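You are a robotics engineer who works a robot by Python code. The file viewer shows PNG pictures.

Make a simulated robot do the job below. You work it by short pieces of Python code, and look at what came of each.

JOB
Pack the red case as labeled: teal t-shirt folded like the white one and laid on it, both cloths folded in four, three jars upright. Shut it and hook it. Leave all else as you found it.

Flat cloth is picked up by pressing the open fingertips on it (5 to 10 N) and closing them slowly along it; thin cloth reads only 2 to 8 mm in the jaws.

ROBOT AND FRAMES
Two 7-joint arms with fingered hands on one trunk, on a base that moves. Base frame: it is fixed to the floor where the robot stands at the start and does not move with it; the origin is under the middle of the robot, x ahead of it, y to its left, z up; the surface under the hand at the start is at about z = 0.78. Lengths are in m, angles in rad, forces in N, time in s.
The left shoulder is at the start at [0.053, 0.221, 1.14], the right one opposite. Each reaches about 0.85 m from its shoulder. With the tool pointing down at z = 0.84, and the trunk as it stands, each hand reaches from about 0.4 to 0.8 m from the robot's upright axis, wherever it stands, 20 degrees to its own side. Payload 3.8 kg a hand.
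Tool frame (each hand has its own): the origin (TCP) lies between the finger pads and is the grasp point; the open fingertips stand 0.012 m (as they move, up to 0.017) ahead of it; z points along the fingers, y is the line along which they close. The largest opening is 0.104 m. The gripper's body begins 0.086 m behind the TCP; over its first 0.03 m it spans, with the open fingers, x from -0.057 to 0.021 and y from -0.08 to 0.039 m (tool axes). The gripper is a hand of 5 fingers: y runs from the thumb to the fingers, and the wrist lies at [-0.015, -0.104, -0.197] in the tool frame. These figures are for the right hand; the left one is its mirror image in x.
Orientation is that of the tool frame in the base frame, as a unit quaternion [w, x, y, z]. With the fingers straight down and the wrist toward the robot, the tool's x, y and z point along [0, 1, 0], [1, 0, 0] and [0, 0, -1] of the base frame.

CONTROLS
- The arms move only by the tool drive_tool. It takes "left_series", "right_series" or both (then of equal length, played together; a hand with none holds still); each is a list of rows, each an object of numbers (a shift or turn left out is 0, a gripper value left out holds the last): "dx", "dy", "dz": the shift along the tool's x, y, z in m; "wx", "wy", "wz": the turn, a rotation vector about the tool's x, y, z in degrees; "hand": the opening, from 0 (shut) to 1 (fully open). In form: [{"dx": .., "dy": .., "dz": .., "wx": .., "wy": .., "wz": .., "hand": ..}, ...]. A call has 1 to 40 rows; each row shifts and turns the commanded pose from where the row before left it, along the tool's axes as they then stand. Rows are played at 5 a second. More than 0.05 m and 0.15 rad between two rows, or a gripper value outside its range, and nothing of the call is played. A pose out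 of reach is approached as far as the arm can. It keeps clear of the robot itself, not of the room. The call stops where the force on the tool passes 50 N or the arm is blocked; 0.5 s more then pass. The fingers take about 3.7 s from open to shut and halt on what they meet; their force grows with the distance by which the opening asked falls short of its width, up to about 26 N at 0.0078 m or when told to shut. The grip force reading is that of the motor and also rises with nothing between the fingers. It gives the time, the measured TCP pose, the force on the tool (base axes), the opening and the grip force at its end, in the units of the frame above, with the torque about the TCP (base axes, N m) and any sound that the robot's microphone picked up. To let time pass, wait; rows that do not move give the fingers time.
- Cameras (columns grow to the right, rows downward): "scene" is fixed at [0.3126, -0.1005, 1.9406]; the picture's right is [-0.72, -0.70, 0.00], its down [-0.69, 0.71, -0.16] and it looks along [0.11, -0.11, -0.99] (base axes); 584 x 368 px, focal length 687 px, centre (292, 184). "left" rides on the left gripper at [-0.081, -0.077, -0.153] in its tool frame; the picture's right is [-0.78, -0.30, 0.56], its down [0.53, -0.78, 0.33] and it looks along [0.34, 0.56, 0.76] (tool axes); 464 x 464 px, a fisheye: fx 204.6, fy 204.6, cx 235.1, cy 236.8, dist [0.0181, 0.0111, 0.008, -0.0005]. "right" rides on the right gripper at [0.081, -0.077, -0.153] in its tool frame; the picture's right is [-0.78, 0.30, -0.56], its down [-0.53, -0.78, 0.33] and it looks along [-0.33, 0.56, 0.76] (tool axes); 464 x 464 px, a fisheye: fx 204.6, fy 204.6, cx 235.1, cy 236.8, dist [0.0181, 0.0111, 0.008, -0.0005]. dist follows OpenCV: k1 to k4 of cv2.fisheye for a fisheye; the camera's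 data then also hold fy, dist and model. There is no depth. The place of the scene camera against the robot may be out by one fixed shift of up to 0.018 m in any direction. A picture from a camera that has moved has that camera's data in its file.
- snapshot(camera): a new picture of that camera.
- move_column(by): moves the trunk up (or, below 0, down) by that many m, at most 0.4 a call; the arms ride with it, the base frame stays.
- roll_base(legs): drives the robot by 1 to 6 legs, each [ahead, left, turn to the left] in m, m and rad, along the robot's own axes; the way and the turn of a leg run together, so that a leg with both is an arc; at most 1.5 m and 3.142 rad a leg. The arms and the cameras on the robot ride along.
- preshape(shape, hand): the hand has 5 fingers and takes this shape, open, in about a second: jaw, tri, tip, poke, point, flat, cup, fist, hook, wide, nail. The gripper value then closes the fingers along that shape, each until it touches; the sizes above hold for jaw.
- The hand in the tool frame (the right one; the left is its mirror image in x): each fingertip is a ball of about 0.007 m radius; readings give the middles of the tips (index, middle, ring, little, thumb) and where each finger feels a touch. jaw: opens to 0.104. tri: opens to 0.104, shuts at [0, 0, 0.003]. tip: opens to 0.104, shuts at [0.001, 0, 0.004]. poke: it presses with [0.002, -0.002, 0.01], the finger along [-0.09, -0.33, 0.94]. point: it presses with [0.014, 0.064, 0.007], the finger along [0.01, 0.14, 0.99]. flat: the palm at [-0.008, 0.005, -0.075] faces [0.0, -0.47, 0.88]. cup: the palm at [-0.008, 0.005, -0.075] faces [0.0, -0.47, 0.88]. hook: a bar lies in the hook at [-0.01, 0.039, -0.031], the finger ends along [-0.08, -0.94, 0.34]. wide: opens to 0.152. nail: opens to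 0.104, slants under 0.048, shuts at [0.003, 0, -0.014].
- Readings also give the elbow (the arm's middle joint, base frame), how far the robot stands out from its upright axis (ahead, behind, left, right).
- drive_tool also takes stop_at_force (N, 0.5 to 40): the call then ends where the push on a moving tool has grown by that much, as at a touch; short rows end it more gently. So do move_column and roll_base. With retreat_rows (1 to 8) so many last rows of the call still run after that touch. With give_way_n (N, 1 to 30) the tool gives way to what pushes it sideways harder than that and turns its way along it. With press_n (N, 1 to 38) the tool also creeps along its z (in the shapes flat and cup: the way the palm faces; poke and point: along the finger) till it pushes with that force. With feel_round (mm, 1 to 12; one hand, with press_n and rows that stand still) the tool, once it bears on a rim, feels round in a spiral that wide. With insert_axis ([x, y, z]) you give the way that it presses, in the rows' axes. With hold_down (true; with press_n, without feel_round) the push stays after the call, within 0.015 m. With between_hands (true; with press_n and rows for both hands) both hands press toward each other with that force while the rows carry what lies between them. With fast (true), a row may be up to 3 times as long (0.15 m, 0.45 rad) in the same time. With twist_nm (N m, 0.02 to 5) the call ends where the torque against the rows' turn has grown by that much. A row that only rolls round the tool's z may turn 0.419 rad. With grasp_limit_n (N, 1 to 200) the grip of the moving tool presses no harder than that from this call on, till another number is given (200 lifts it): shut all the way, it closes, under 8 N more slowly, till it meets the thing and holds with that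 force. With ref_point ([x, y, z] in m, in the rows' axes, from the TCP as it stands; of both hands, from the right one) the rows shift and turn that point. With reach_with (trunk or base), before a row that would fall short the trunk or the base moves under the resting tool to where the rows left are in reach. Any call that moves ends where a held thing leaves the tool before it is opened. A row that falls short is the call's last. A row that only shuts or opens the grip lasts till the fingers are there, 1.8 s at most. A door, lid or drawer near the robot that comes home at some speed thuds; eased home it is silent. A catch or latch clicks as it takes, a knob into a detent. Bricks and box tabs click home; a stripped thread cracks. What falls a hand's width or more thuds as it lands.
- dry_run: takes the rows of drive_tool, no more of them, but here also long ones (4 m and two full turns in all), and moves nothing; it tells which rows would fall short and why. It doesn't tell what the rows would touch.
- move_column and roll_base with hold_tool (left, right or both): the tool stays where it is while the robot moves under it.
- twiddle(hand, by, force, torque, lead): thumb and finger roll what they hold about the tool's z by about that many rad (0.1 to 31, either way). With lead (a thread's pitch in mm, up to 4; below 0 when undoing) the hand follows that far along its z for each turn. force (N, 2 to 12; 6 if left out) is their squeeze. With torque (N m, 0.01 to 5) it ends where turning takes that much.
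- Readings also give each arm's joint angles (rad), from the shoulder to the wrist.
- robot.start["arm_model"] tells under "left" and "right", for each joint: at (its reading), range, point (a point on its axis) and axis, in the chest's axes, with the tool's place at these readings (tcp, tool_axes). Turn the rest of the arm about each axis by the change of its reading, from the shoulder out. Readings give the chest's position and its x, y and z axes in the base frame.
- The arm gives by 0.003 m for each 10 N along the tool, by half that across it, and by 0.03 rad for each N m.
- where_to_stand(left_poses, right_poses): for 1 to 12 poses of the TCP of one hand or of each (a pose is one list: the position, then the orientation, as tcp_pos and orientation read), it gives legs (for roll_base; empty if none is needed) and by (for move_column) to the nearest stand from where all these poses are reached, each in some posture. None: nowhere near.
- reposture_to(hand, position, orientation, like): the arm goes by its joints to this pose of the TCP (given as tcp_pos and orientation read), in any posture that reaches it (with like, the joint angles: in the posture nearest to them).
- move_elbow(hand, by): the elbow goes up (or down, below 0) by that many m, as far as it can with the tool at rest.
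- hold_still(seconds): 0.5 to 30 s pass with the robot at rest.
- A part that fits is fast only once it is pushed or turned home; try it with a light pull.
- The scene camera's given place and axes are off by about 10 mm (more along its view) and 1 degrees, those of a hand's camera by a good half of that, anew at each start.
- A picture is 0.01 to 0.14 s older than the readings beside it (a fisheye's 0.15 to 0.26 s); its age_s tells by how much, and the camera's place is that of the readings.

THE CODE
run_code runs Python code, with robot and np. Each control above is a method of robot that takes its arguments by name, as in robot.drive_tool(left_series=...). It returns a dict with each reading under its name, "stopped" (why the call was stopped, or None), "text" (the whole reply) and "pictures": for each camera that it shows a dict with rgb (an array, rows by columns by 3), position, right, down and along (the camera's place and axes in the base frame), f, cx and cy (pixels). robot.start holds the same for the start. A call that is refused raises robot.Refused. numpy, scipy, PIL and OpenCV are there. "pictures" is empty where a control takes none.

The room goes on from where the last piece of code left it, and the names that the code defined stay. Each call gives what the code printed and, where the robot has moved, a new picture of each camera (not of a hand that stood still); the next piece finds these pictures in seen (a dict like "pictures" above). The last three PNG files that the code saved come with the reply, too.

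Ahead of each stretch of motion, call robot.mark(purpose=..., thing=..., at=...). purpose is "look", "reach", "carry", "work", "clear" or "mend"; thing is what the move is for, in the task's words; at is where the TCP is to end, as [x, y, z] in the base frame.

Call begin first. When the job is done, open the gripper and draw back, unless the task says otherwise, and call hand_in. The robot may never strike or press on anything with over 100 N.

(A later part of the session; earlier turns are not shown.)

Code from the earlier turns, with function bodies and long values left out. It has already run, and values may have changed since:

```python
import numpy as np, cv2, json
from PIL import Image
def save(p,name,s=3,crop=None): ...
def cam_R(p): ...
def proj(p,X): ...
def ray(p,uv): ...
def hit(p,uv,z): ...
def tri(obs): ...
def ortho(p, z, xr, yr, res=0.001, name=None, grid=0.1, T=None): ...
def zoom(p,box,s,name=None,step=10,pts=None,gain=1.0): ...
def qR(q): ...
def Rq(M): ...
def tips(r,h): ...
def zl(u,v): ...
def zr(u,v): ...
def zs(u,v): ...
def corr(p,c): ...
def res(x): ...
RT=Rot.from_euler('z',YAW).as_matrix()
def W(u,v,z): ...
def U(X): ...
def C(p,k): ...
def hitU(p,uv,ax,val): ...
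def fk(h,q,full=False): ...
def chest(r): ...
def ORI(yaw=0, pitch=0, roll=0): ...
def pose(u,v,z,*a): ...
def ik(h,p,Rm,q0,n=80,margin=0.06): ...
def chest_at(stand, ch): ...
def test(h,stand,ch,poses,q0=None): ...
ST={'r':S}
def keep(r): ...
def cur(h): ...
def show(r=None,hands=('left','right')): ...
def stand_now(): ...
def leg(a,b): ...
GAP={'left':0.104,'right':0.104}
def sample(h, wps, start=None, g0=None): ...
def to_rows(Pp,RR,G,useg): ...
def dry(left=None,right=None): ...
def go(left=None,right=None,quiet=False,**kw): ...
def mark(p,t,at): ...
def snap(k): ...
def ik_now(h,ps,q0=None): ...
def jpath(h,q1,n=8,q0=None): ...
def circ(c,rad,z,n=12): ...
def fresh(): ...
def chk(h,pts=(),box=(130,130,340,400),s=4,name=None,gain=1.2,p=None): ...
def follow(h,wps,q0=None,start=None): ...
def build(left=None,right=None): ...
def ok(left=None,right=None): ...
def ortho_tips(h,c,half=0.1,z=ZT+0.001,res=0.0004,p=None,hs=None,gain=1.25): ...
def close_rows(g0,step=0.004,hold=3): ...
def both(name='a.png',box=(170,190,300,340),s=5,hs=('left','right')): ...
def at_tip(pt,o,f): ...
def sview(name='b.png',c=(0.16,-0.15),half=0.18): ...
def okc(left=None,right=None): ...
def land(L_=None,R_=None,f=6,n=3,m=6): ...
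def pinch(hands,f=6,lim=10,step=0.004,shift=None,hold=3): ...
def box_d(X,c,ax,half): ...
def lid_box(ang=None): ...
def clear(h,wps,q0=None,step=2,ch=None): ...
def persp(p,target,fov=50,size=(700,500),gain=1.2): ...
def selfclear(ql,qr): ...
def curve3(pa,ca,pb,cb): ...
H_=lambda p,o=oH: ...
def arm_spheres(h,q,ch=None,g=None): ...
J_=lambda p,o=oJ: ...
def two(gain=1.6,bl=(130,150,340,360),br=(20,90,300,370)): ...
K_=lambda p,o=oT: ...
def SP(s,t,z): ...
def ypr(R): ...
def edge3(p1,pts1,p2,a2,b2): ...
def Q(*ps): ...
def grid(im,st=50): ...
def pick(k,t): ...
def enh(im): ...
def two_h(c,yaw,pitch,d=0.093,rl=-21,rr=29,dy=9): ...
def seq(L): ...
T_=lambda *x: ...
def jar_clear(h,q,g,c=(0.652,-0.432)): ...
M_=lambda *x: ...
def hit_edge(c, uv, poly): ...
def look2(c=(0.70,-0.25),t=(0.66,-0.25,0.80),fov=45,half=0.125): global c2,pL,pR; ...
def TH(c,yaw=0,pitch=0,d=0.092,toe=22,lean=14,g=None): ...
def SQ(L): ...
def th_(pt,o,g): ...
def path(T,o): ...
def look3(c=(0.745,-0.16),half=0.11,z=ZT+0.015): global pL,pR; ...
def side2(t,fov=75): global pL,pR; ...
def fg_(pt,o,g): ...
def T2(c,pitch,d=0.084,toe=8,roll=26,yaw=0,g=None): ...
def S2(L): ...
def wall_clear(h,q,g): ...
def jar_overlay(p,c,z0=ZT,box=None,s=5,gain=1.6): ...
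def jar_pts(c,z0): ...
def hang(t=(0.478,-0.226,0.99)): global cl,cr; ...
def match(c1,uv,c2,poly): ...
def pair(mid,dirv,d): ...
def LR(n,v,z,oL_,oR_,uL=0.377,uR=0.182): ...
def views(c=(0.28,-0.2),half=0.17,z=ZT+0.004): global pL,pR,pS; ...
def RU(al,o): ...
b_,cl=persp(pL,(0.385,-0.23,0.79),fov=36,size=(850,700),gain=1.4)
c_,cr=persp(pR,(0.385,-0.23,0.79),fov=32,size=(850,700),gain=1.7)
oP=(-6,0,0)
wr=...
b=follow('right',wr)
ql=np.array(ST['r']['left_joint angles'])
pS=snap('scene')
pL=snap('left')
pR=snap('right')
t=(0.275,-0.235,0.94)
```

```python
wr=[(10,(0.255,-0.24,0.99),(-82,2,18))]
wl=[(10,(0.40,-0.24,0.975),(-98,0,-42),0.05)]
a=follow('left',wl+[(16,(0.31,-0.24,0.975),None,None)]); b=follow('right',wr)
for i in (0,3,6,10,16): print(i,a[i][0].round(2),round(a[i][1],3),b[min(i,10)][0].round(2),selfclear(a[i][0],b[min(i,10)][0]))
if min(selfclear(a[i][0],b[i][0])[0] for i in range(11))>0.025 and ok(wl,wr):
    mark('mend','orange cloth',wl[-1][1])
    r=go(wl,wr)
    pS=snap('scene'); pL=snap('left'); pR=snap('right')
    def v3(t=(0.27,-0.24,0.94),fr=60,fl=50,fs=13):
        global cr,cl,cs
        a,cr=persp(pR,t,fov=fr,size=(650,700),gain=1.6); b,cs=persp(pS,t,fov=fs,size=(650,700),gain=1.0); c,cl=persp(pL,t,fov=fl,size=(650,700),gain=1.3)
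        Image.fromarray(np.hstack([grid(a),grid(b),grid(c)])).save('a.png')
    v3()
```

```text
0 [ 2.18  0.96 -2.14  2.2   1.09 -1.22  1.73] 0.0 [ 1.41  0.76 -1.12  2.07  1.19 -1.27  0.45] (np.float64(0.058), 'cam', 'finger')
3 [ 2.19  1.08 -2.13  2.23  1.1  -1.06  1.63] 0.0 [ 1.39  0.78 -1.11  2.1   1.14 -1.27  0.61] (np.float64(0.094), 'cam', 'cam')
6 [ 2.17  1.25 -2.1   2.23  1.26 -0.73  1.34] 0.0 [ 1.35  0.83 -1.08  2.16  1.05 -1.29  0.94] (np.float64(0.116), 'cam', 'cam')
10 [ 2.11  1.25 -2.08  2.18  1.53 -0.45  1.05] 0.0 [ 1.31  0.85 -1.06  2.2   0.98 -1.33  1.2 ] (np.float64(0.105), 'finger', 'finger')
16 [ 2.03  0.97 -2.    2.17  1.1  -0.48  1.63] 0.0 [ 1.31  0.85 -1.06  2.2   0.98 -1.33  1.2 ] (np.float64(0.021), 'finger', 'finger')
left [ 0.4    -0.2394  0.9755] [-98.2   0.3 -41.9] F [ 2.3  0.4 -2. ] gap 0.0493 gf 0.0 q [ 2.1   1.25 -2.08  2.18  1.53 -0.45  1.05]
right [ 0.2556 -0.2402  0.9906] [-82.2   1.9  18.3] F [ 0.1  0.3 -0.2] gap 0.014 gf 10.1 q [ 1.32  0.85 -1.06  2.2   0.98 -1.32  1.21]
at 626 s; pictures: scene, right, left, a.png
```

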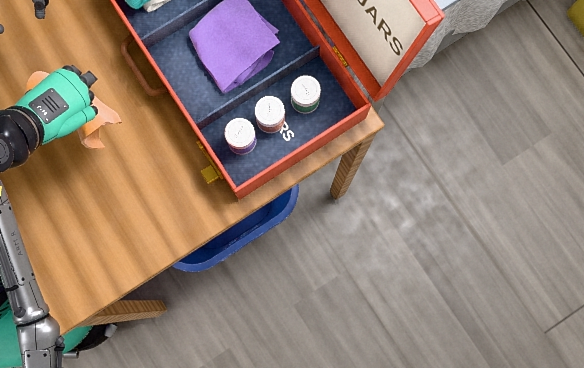

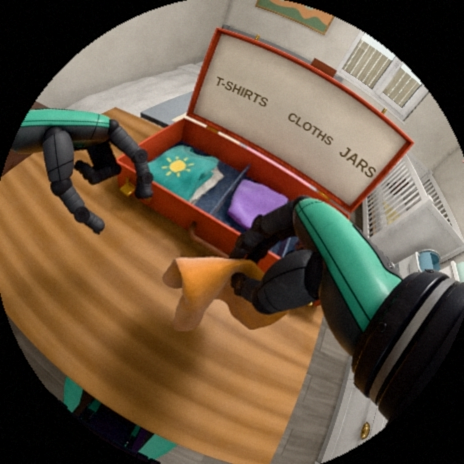

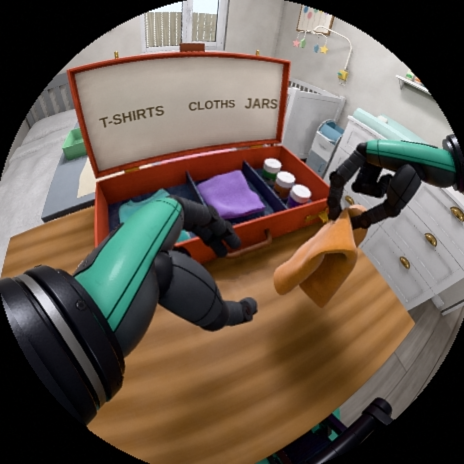

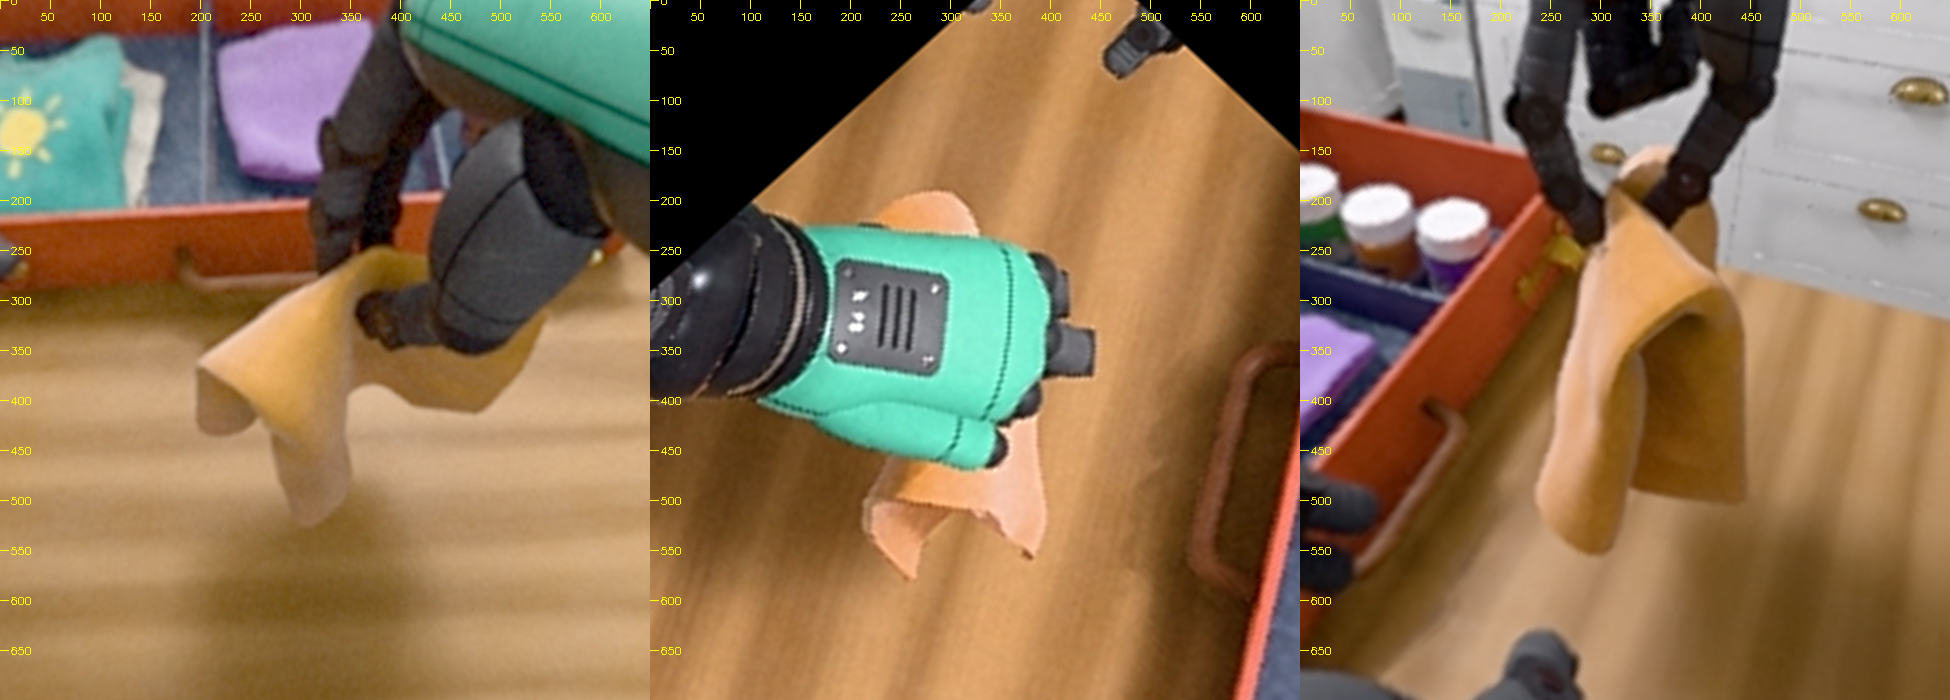

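```python
T=tips(ST['r'],'right'); print(proj(cl,T[[0,1,4]]).round(0),proj(cr,T[[0,1,4]]).round(0))
X=T[4]; d=ray(cl,(357,212)); o=cl['position']; off=X-(o+d*((X-o)@d)); print(off@RT)
cl2=dict(cl); cl2['position']=cl['position']+off
polyR=[(225,433),(200,425),(197,367),(245,398),(300,445),(310,470),(312,522)]
for uv in [(300,552),(300,480),(305,420),(320,370),(350,330),(390,302),(425,298),(440,340),(443,420),(445,500)]: print(uv,match(cl2,uv,cr,polyR))
a,cr_=persp(pR,(0.29,-0.23,0.94),fov=36,size=(800,800),gain=1.7); c,cl_=persp(pL,(0.28,-0.235,0.93),fov=34,size=(800,800),gain=1.5)
Image.fromarray(np.hstack([grid(a),grid(c)])).save('a.png'); print(U(cl['position']),U(cr['position']))
```

```text
[[300. 234.]
 [308. 222.]
 [361. 233.]] [[335. 262.]
 [379. 260.]
 [377. 315.]]
[ 0.0033  0.0031 -0.0061]
(300, 552) (np.float64(0.0), array([ 0.3266, -0.227 ,  0.8686]), array([218., 431.]))
(300, 480) (np.float64(0.0), array([ 0.3071, -0.2347,  0.89  ]), array([250., 403.]))
(305, 420) (np.float64(0.0), array([ 0.3203, -0.2256,  0.9489]), array([198., 384.]))
(320, 370) (np.float64(0.0001), array([ 0.3129, -0.223 ,  0.9673]), array([208., 374.]))
(350, 330) (np.float64(0.0), array([ 0.307 , -0.2152,  0.9828]), array([216., 380.]))
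(390, 302) (np.float64(0.0), array([ 0.309 , -0.2028,  1.0001]), array([199., 402.]))
(425, 298) (np.float64(0.0), array([ 0.3034, -0.1939,  0.9999]), array([219., 431.]))
(440, 340) (np.float64(0.0), array([ 0.28  , -0.1911,  0.9623]), array([306., 460.]))
(443, 420) (np.float64(0.0001), array([ 0.2796, -0.185 ,  0.9204]), array([311., 494.]))
(445, 500) (np.float64(0.0007), array([ 0.2808, -0.1775,  0.8694]), array([312., 522.]))
[ 0.4522 -0.1682  1.1393] [ 0.276  -0.1545  1.1561]
at 626 s; pictures: a.png
```

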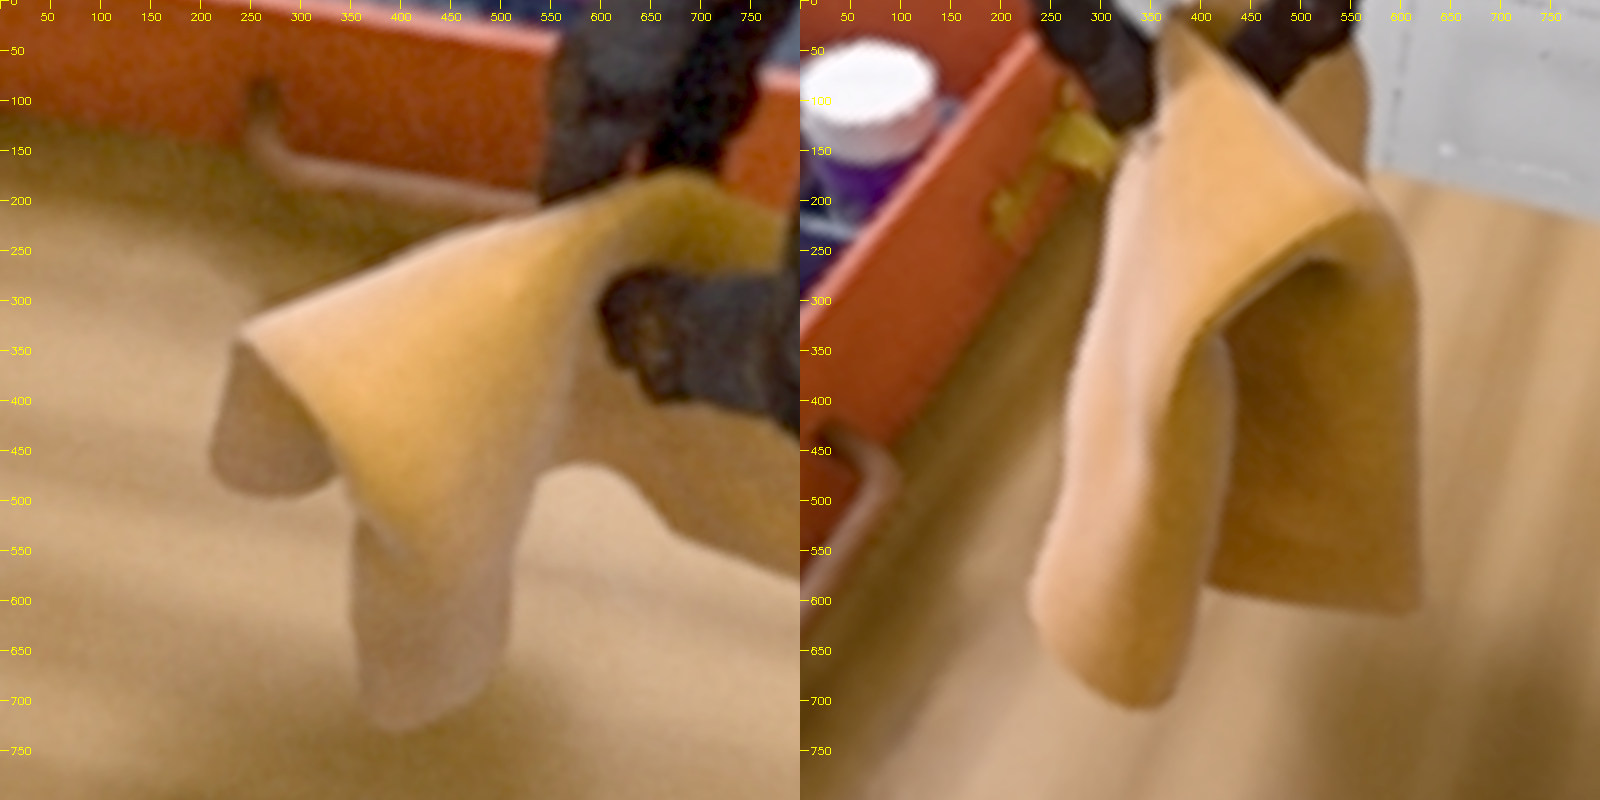

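```python
oB=(-68,0,-45); tB=np.array([0.290,-0.218,0.966]); zB=(RT.T@ORI(*oB))[:,2]
wl=[(6,tuple(tB-zB*0.045),oB,0.066),(11,tuple(tB),oB,0.062)]
a=follow('left',wl); qr=np.array(ST['r']['right_joint angles']); G0=dict(GAP); GAP['left']=0.062
for i in (0,3,6,9,11): print(i,a[i][0].round(2),round(a[i][1],3),selfclear(a[i][0],qr))
GAP.update(G0)
if ok(wl,None):
    mark('mend','orange cloth',tuple(tB))
    r=go(wl[:1],None)
    pS=snap('scene'); pL=snap('left'); pR=snap('right')
    a,cr=persp(pR,(0.29,-0.22,0.96),fov=50,size=(800,800),gain=1.7); c,cl=persp(pL,(0.29,-0.22,0.96),fov=50,size=(800,800),gain=1.5)
    P=np.array([W(*(tB+RT.T@ORI(*oB)@np.array(f))) for f in [(-0.008,0.038,0.003),(0.009,0.038,0.004),(0,-0.038,0.002),(0,0,0)]])
    for im,c_ in((a,cr),(c,cl)):
        for q in proj(c_,P): cv2.drawMarker(im,(int(q[0]),int(q[1])),(255,0,255),cv2.MARKER_CROSS,11,2)
        for q in proj(c_,tips(ST['r'],'left')[[0,1,4]]): cv2.drawMarker(im,(int(q[0]),int(q[1])),(0,255,255),cv2.MARKER_CROSS,9,1)
    Image.fromarray(np.hstack([grid(a),grid(c)])).save('a.png')
```

```text
0 [ 2.1   1.25 -2.08  2.18  1.52 -0.45  1.05] 0.0 (np.float64(0.105), 'finger', 'finger')
3 [ 2.06  1.2  -2.    2.39  0.82 -0.67  1.97] 0.0 (np.float64(0.077), 'cam', 'cam')
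6 [ 2.    0.94 -1.89  2.49  0.61 -1.12  2.52] 0.0 (np.float64(0.02), 'cam', 'cam')
9 [ 1.94  0.83 -1.9   2.42  0.53 -1.15  2.59] 0.0 (np.float64(-0.001), 'cam', 'cam')
11 [ 1.91  0.79 -1.91  2.39  0.49 -1.15  2.61] 0.0 (np.float64(-0.003), 'cam', 'cam')
left [ 0.3196 -0.2062  0.9974] [-68.   -0.  -45.1] F [ 1.7  0.7 -2.1] gap 0.063 gf 0.0 q [ 1.99  0.94 -1.88  2.49  0.61 -1.13  2.52]
at 630 s; pictures: scene, left, a.png
```

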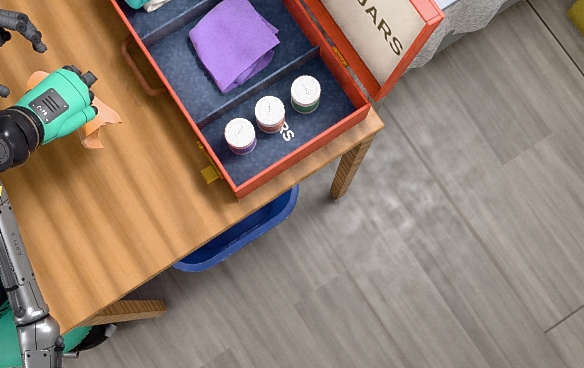

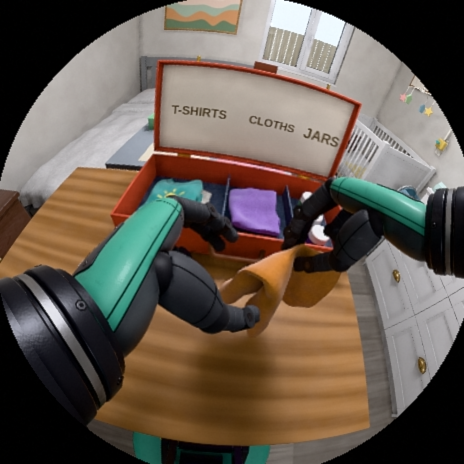

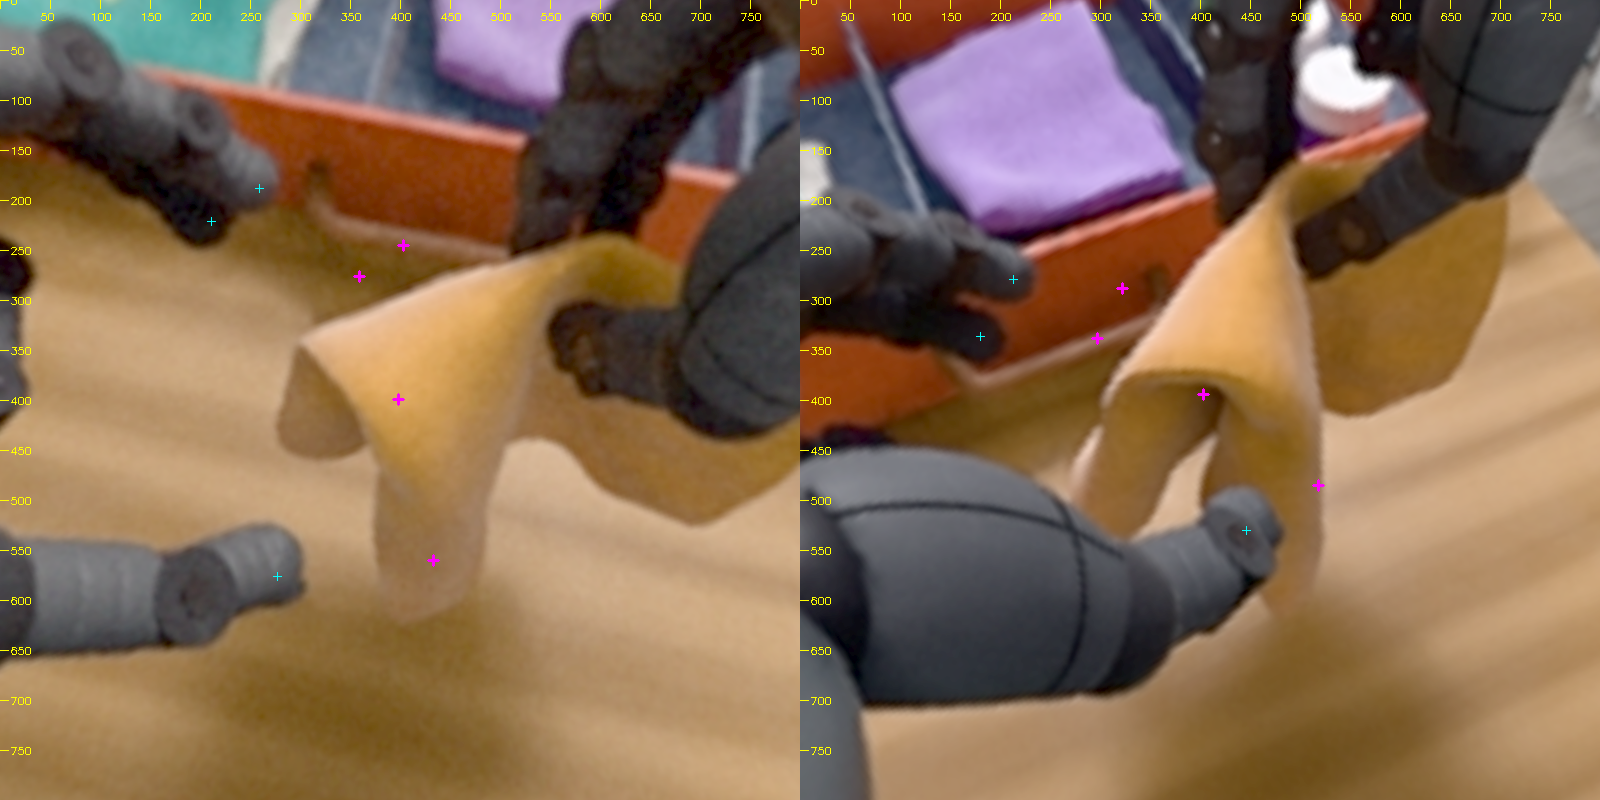

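```python
oB=(-70,0,-55); tB=np.array([0.284,-0.221,0.975]); oR4=(-80,0,26)
wl=[(3,(0.313,-0.210,0.996),oB,0.064),(9,tuple(tB),oB,0.06)]; wr=[(3,(0.2545,-0.240,0.991),oR4),(9,None,None)]
a=follow('left',wl); b=follow('right',wr)
sc=[selfclear(a[i][0],b[i][0]) for i in range(10)]; print(sc[::3],a[-1][0].round(2),a[-1][1])
GAP['left']=0.012; print(selfclear(a[-1][0],b[-1][0])); GAP['left']=0.066
```

```text
[(np.float64(0.02), 'cam', 'cam'), (np.float64(0.038), 'finger', 'finger'), (np.float64(0.02), 'finger', 'finger'), (np.float64(0.012), 'finger', 'finger')] [ 1.81  0.87 -1.9   2.41  0.27 -1.03  2.71] 3.497605586313703e-08
(np.float64(0.003), 'finger', 'finger')
at 630 s; pictures: none, as the robot has not moved
```

```python
tB=np.array([0.288,-0.218,0.973])
wl=[(3,(0.314,-0.208,0.996),oB,0.064),(9,tuple(tB),oB,0.06)]
if ok(wl,wr):
    mark('mend','orange cloth',tuple(tB))
    r=go(wl,wr)
    def v2(t=(0.285,-0.22,0.965),f=50):
        global pL,pR,cr,cl
        pL=snap('left'); pR=snap('right')
        a,cr=persp(pR,t,fov=f,size=(800,800),gain=1.7); c,cl=persp(pL,t,fov=f,size=(800,800),gain=1.5)
        Image.fromarray(np.hstack([grid(a),grid(c)])).save('a.png')
    v2()
```

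```text
left [ 0.2877 -0.2173  0.972 ] [-69.9  -0.2 -54.8] F [ 2.2  0.8 -2.2] gap 0.0596 gf 0.2 q [ 1.81  0.89 -1.91  2.42  0.26 -1.03  2.71]
right [ 0.2545 -0.2406  0.9916] [-79.9   0.1  26.2] F [0.4 0.6 0. ] gap 0.014 gf 10.1 q [ 1.25  0.92 -1.    2.17  1.11 -1.18  1.15]
at 635 s; pictures: scene, right, left, a.png
```

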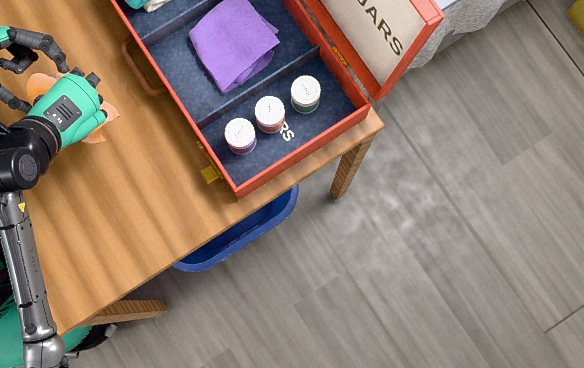

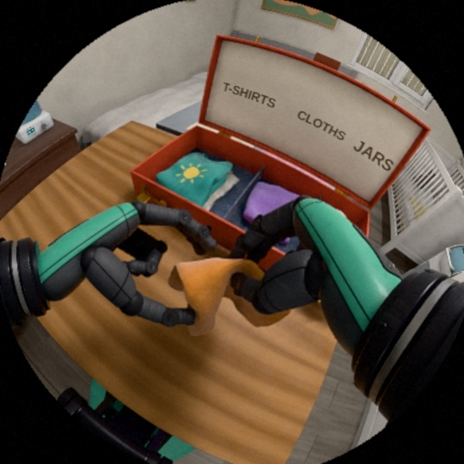

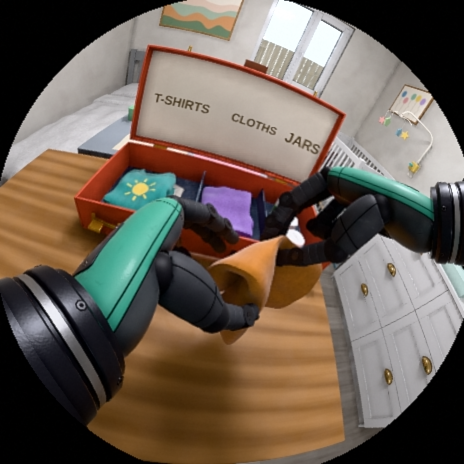

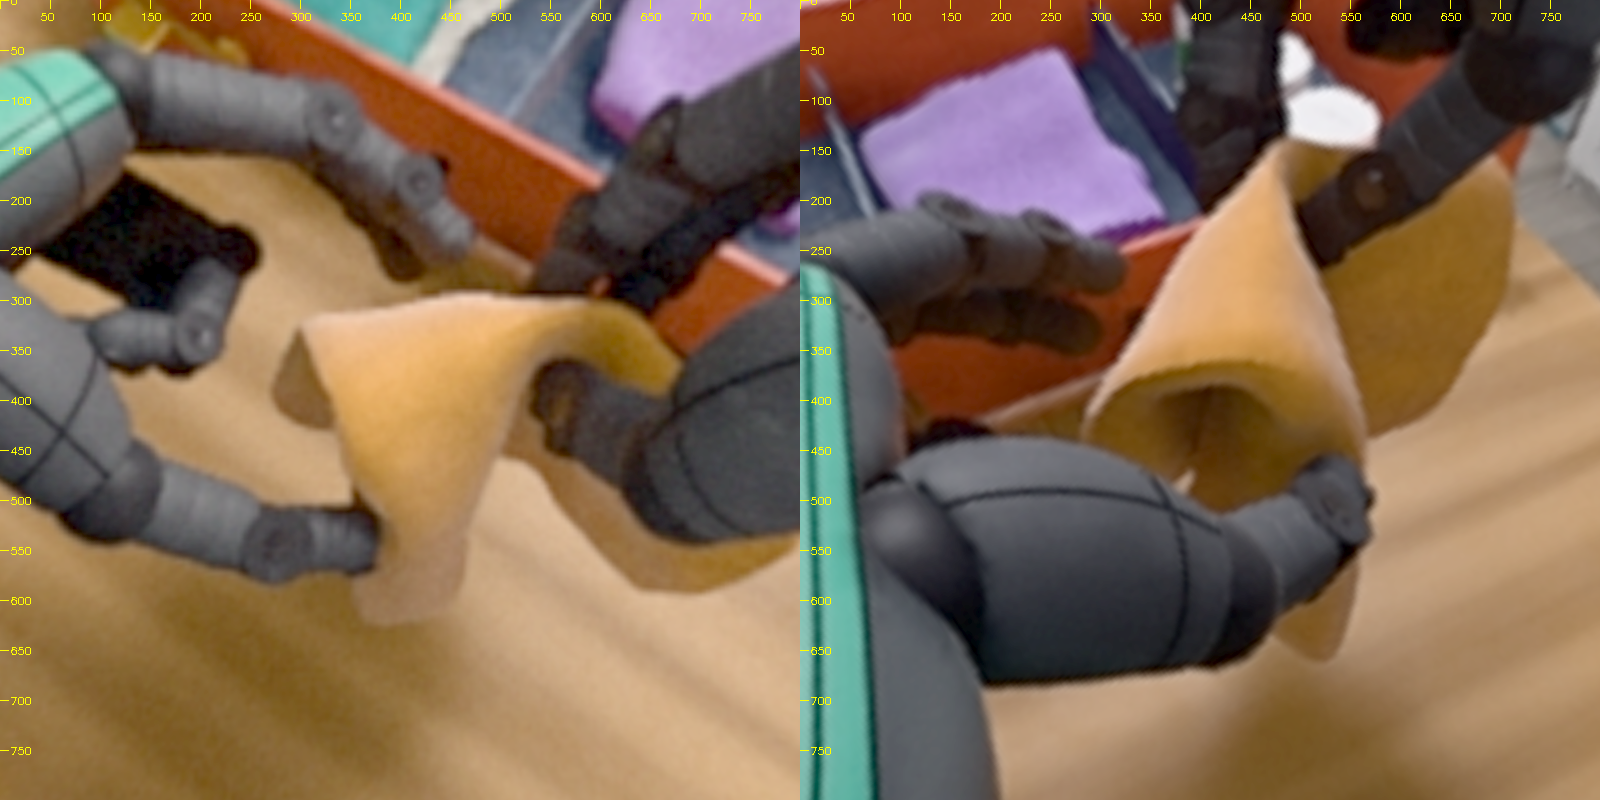

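```python
oR5=(-92,0,31)
wl=[(4,(0.287,-0.204,0.973),oB,0.086),(8,(0.279,-0.210,0.973),(-67,0,-56),0.084)]
wr=[(4,None,(-83,0,28)),(8,(0.2535,-0.2406,0.9916),oR5)]
a=follow('left',wl); b=follow('right',wr); GAP['left']=0.084
print([selfclear(a[i][0],b[i][0]) for i in range(0,9,2)],a[-1][0].round(2),a[-1][1]); GAP['left']=0.06
if min(selfclear(a[i][0],b[i][0])[0] for i in range(9))>0.004 and ok(wl,wr):
    mark('mend','orange cloth',wl[-1][1])
    r=go(wl,wr); v2()
```

```text
[(np.float64(0.021), 'finger', 'finger'), (np.float64(0.018), 'finger', 'finger'), (np.float64(0.016), 'finger', 'finger'), (np.float64(0.015), 'finger', 'finger'), (np.float64(0.014), 'finger', 'finger')] [ 1.77  0.83 -1.89  2.44  0.22 -1.15  2.78] 4.6191620390586214e-08
left [ 0.2788 -0.2106  0.9739] [-67.2   0.  -55.9] F [ 2.2  0.5 -2.2] gap 0.0834 gf 0.0 q [ 1.65  0.86 -1.77  2.44  0.22 -1.16  2.69]
right [ 0.2526 -0.2396  0.9908] [-92.2   0.   31.1] F [0.3 1.  0. ] gap 0.014 gf 10.2 q [ 1.2   0.94 -1.    2.26  0.94 -1.21  1.45]
at 638 s; pictures: scene, right, left, a.png
```

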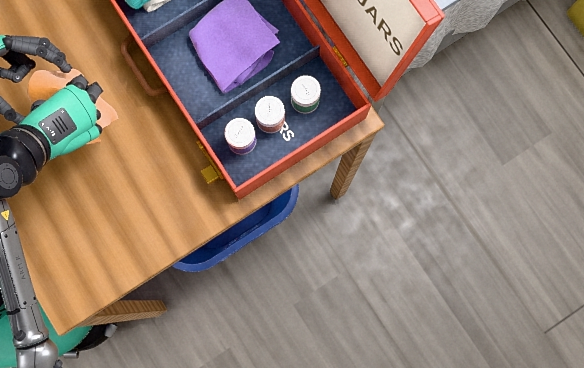

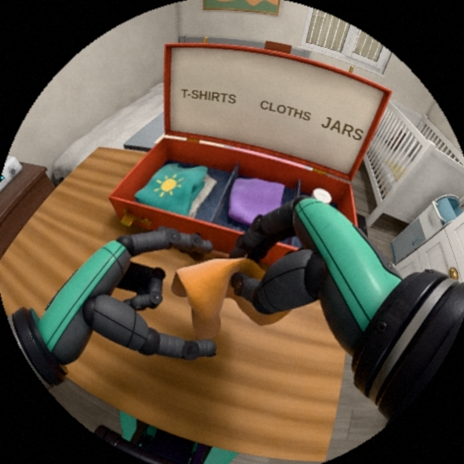

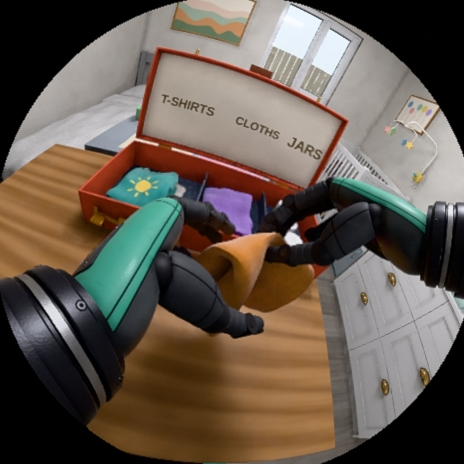

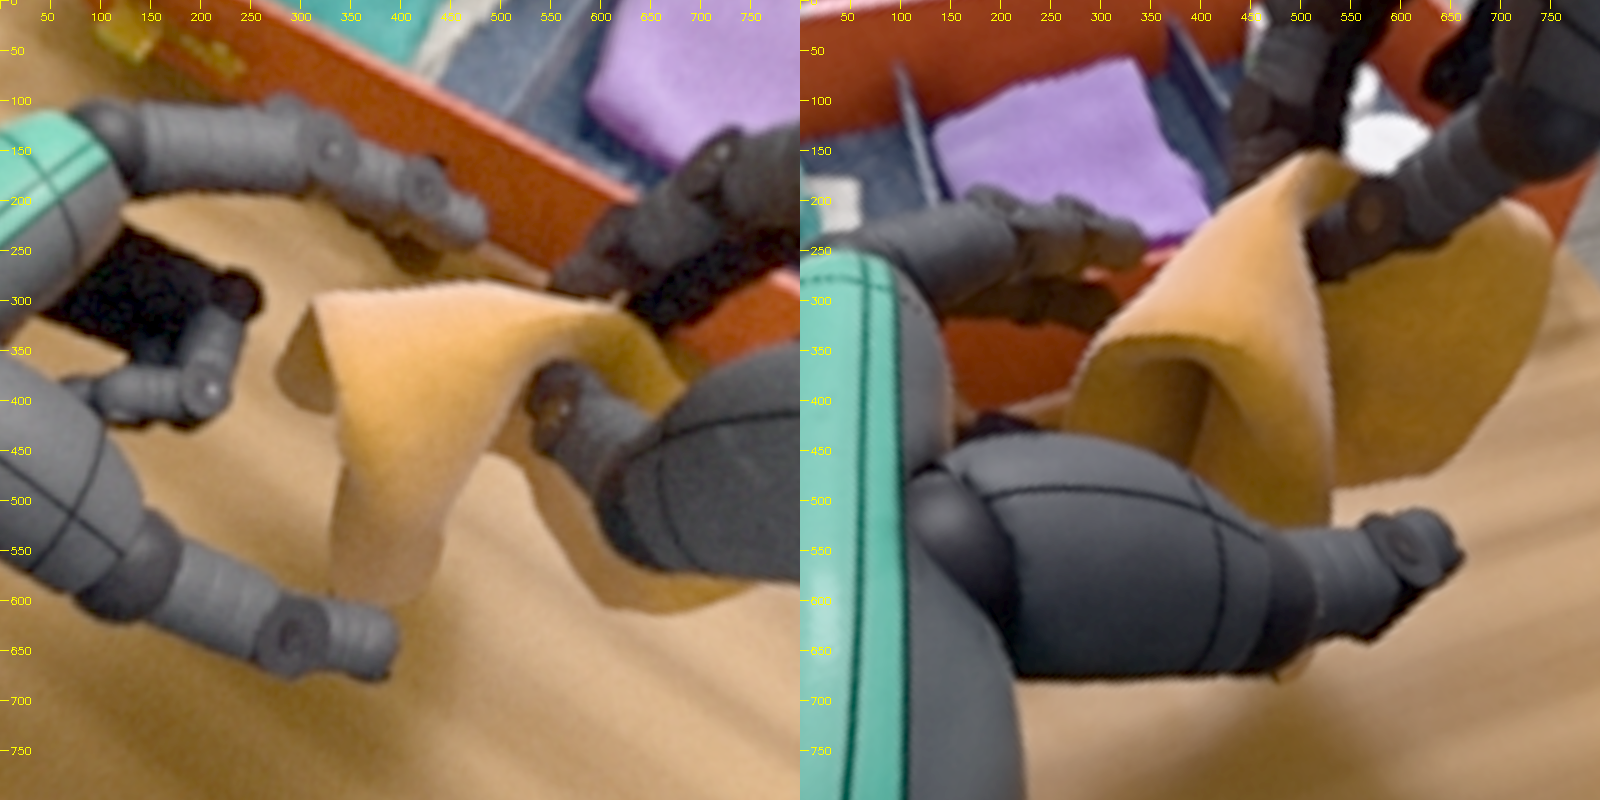

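```python
wl=[(5,(0.282,-0.219,0.975),None,0.052),(11,(0.290,-0.226,0.976),None,0.016),(13,None,None,0.006),(14,None,None,0.0),(16,None,None,0.0)]
mark('mend','orange cloth',(0.290,-0.226,0.976))
r=go(wl,None,grasp_limit_n=9); v2(); print(r['left_fingertips'])
```

```text
left [ 0.2893 -0.2257  0.9759] [-67.2   0.1 -56.1] F [ 2.5 -0.1 -2.2] gap 0.0104 gf 8.9 q [ 1.65  0.9  -1.76  2.41  0.24 -1.09  2.66]
[[-0.0081, 0.0105, 0.0042], [0.0088, 0.0087, 0.0033], [0.0244, -0.0044, -0.0652], [0.0372, -0.0048, -0.0702], [0.0005, -0.0143, 0.0018]]
at 643 s; pictures: scene, left, a.png
```

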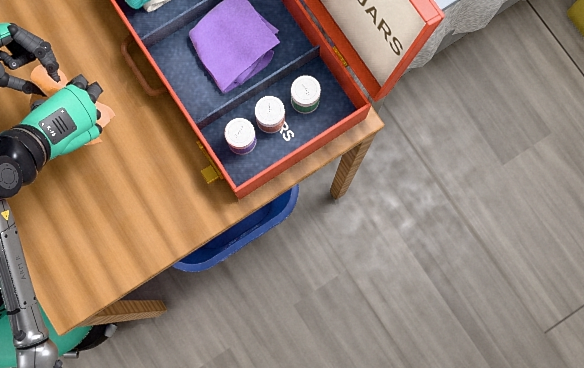

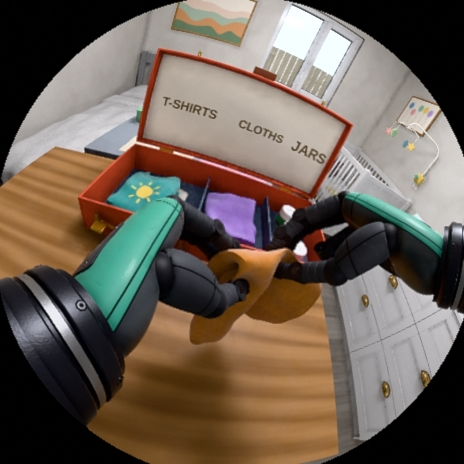

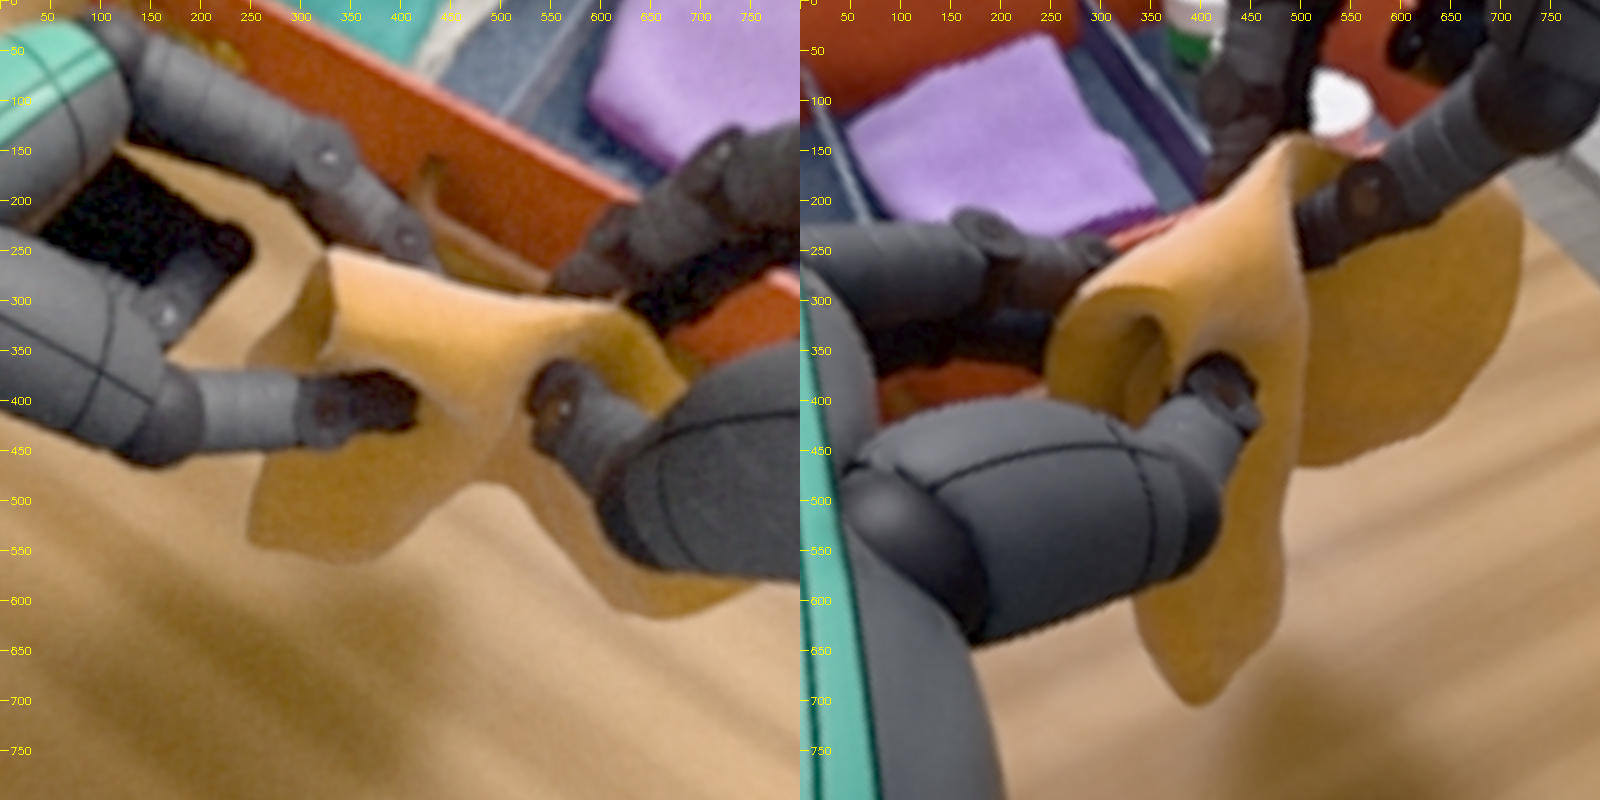

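```python
def LR2(n,u,v,z,p,rl=-48,rr=12,d=0.046): return (n,(u+d,v-0.001,z-0.008),(-100,p,rl)),(n,(u,v,z),(-84,p,rr))
K=[LR2(8,0.256,-0.27,1.0,2,-52,14),LR2(16,0.262,-0.43,1.01,18),LR2(23,0.262,-0.535,0.965,34),LR2(28,0.262,-0.532,0.92,36),LR2(33,0.262,-0.495,0.882,32),LR2(38,0.262,-0.462,0.855,24)]
wl=[k[0] for k in K]; wr=[k[1] for k in K]
a=follow('left',wl); b=follow('right',wr)
for i in (0,4,8,12,16,20,23,28,33,38): print(i,a[i][0].round(2),round(a[i][1],3),b[i][0].round(2),round(b[i][1],3),selfclear(a[i][0],b[i][0]),wall_clear('left',a[i][0],0.03)[0],wall_clear('right',b[i][0],0.03)[0])
print(okc(wl,wr))
Image.fromarray(ortho_tips('left',(0.26,-0.49),half=0.14,p=pL,res=0.0004,gain=1.3,z=0.803)).save('a.png')
```

```text
0 [ 1.65  0.9  -1.76  2.41  0.24 -1.09  2.66] 0.0 [ 1.2   0.94 -1.    2.25  0.94 -1.21  1.45] 0.0 (np.float64(0.009), 'finger', 'finger') (0.141, 'front') (0.14, 'front')
4 [ 1.75  1.   -1.81  2.31  0.41 -0.7   2.4 ] 0.0 [ 1.28  0.87 -1.03  2.2   0.95 -1.29  1.35] 0.0 (np.float64(0.008), 'finger', 'finger') (0.127, 'front') (0.138, 'front')
8 [ 2.24  0.84 -2.3   2.03  1.1  -0.08  1.77] 0.0 [ 1.39  0.76 -1.09  2.08  0.96 -1.4   1.17] 0.0 (np.float64(0.008), 'finger', 'finger') (0.107, 'front') (0.135, 'front')
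12 [ 2.14  0.75 -2.24  1.79  1.03  0.01  1.74] 0.0 [ 1.4   0.68 -1.12  1.9   0.82 -1.26  1.09] 0.0 (np.float64(0.008), 'finger', 'finger') (0.096, 'front') (0.127, 'front')
16 [ 2.08  0.54 -2.3   1.42  1.01  0.21  1.77] 0.0 [ 1.43  0.56 -1.15  1.6   0.71 -1.06  0.97] 0.0 (np.float64(0.008), 'finger', 'finger') (0.127, 'front') (0.134, 'front')
20 [ 1.83  0.36 -2.21  0.94  0.98  0.41  1.68] 0.0 [ 1.39  0.45 -1.17  1.32  0.52 -0.75  0.96] 0.0 (np.float64(0.008), 'finger', 'finger') (0.111, 'back') (0.142, 'back')
23 [ 1.66  0.2  -2.2   0.58  0.96  0.57  1.68] 0.0 [ 1.33  0.38 -1.16  1.18  0.35 -0.58  1.02] 0.0 (np.float64(0.008), 'finger', 'finger') (0.077, 'back') (0.108, 'back')
28 [ 1.51  0.11 -2.19  0.36  0.96  0.67  1.64] 0.0 [ 1.22  0.36 -1.13  1.16  0.16 -0.5   1.12] 0.0 (np.float64(0.008), 'finger', 'finger') (0.042, 'back') (0.072, 'back')
33 [ 1.54  0.3  -2.09  0.76  1.04  0.53  1.41] 0.0 [ 1.14  0.43 -1.14  1.3   0.15 -0.58  1.15] 0.0 (np.float64(0.008), 'finger', 'finger') (0.016, 'front') (0.06, 'front')
38 [ 1.57  0.39 -2.12  0.96  1.06  0.42  1.42] 0.0 [ 1.14  0.47 -1.18  1.38  0.3  -0.69  1.1 ] 0.0 (np.float64(0.008), 'finger', 'finger') (-0.003, 'front') (0.025, 'front')
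True
at 643 s; pictures: scene, a.png
```

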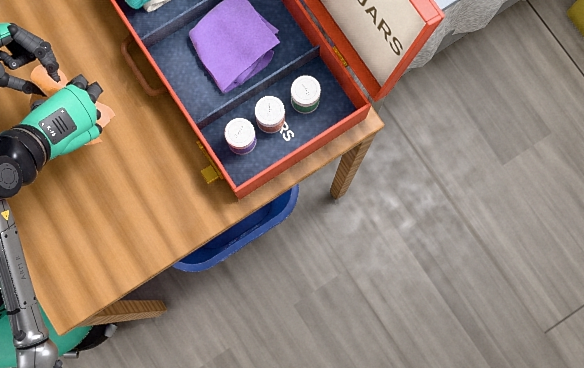

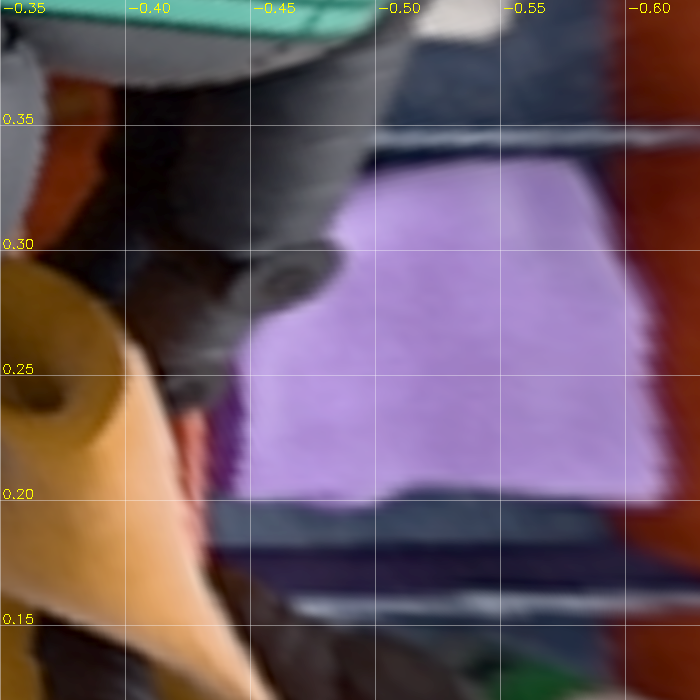

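```python
K=[LR2(9,0.256,-0.275,1.0,2,-52,13),LR2(18,0.262,-0.42,1.005,16,-46,12)]
wl=[k[0] for k in K]; wr=[k[1] for k in K]
mark('carry','orange cloth',(0.262,-0.42,1.005))
r=go(wl,wr)
pS=snap('scene'); pL=snap('left'); pR=snap('right'); v3((0.265,-0.43,0.94),60,50,13)
```

```text
left [ 0.3094 -0.421   0.9968] [-99.6  15.7 -46. ] F [ 1.4 -0.4 -2.2] gap 0.0059 gf 9.2 q [ 2.14  0.53 -2.35  1.48  1.05  0.16  1.76]
right [ 0.2631 -0.4199  1.0049] [-83.7  15.9  11.7] F [ 1.3  1.5 -0.3] gap 0.0143 gf 9.9 q [ 1.43  0.56 -1.15  1.62  0.74 -1.09  0.97]
at 647 s; pictures: scene, right, left, a.png
```

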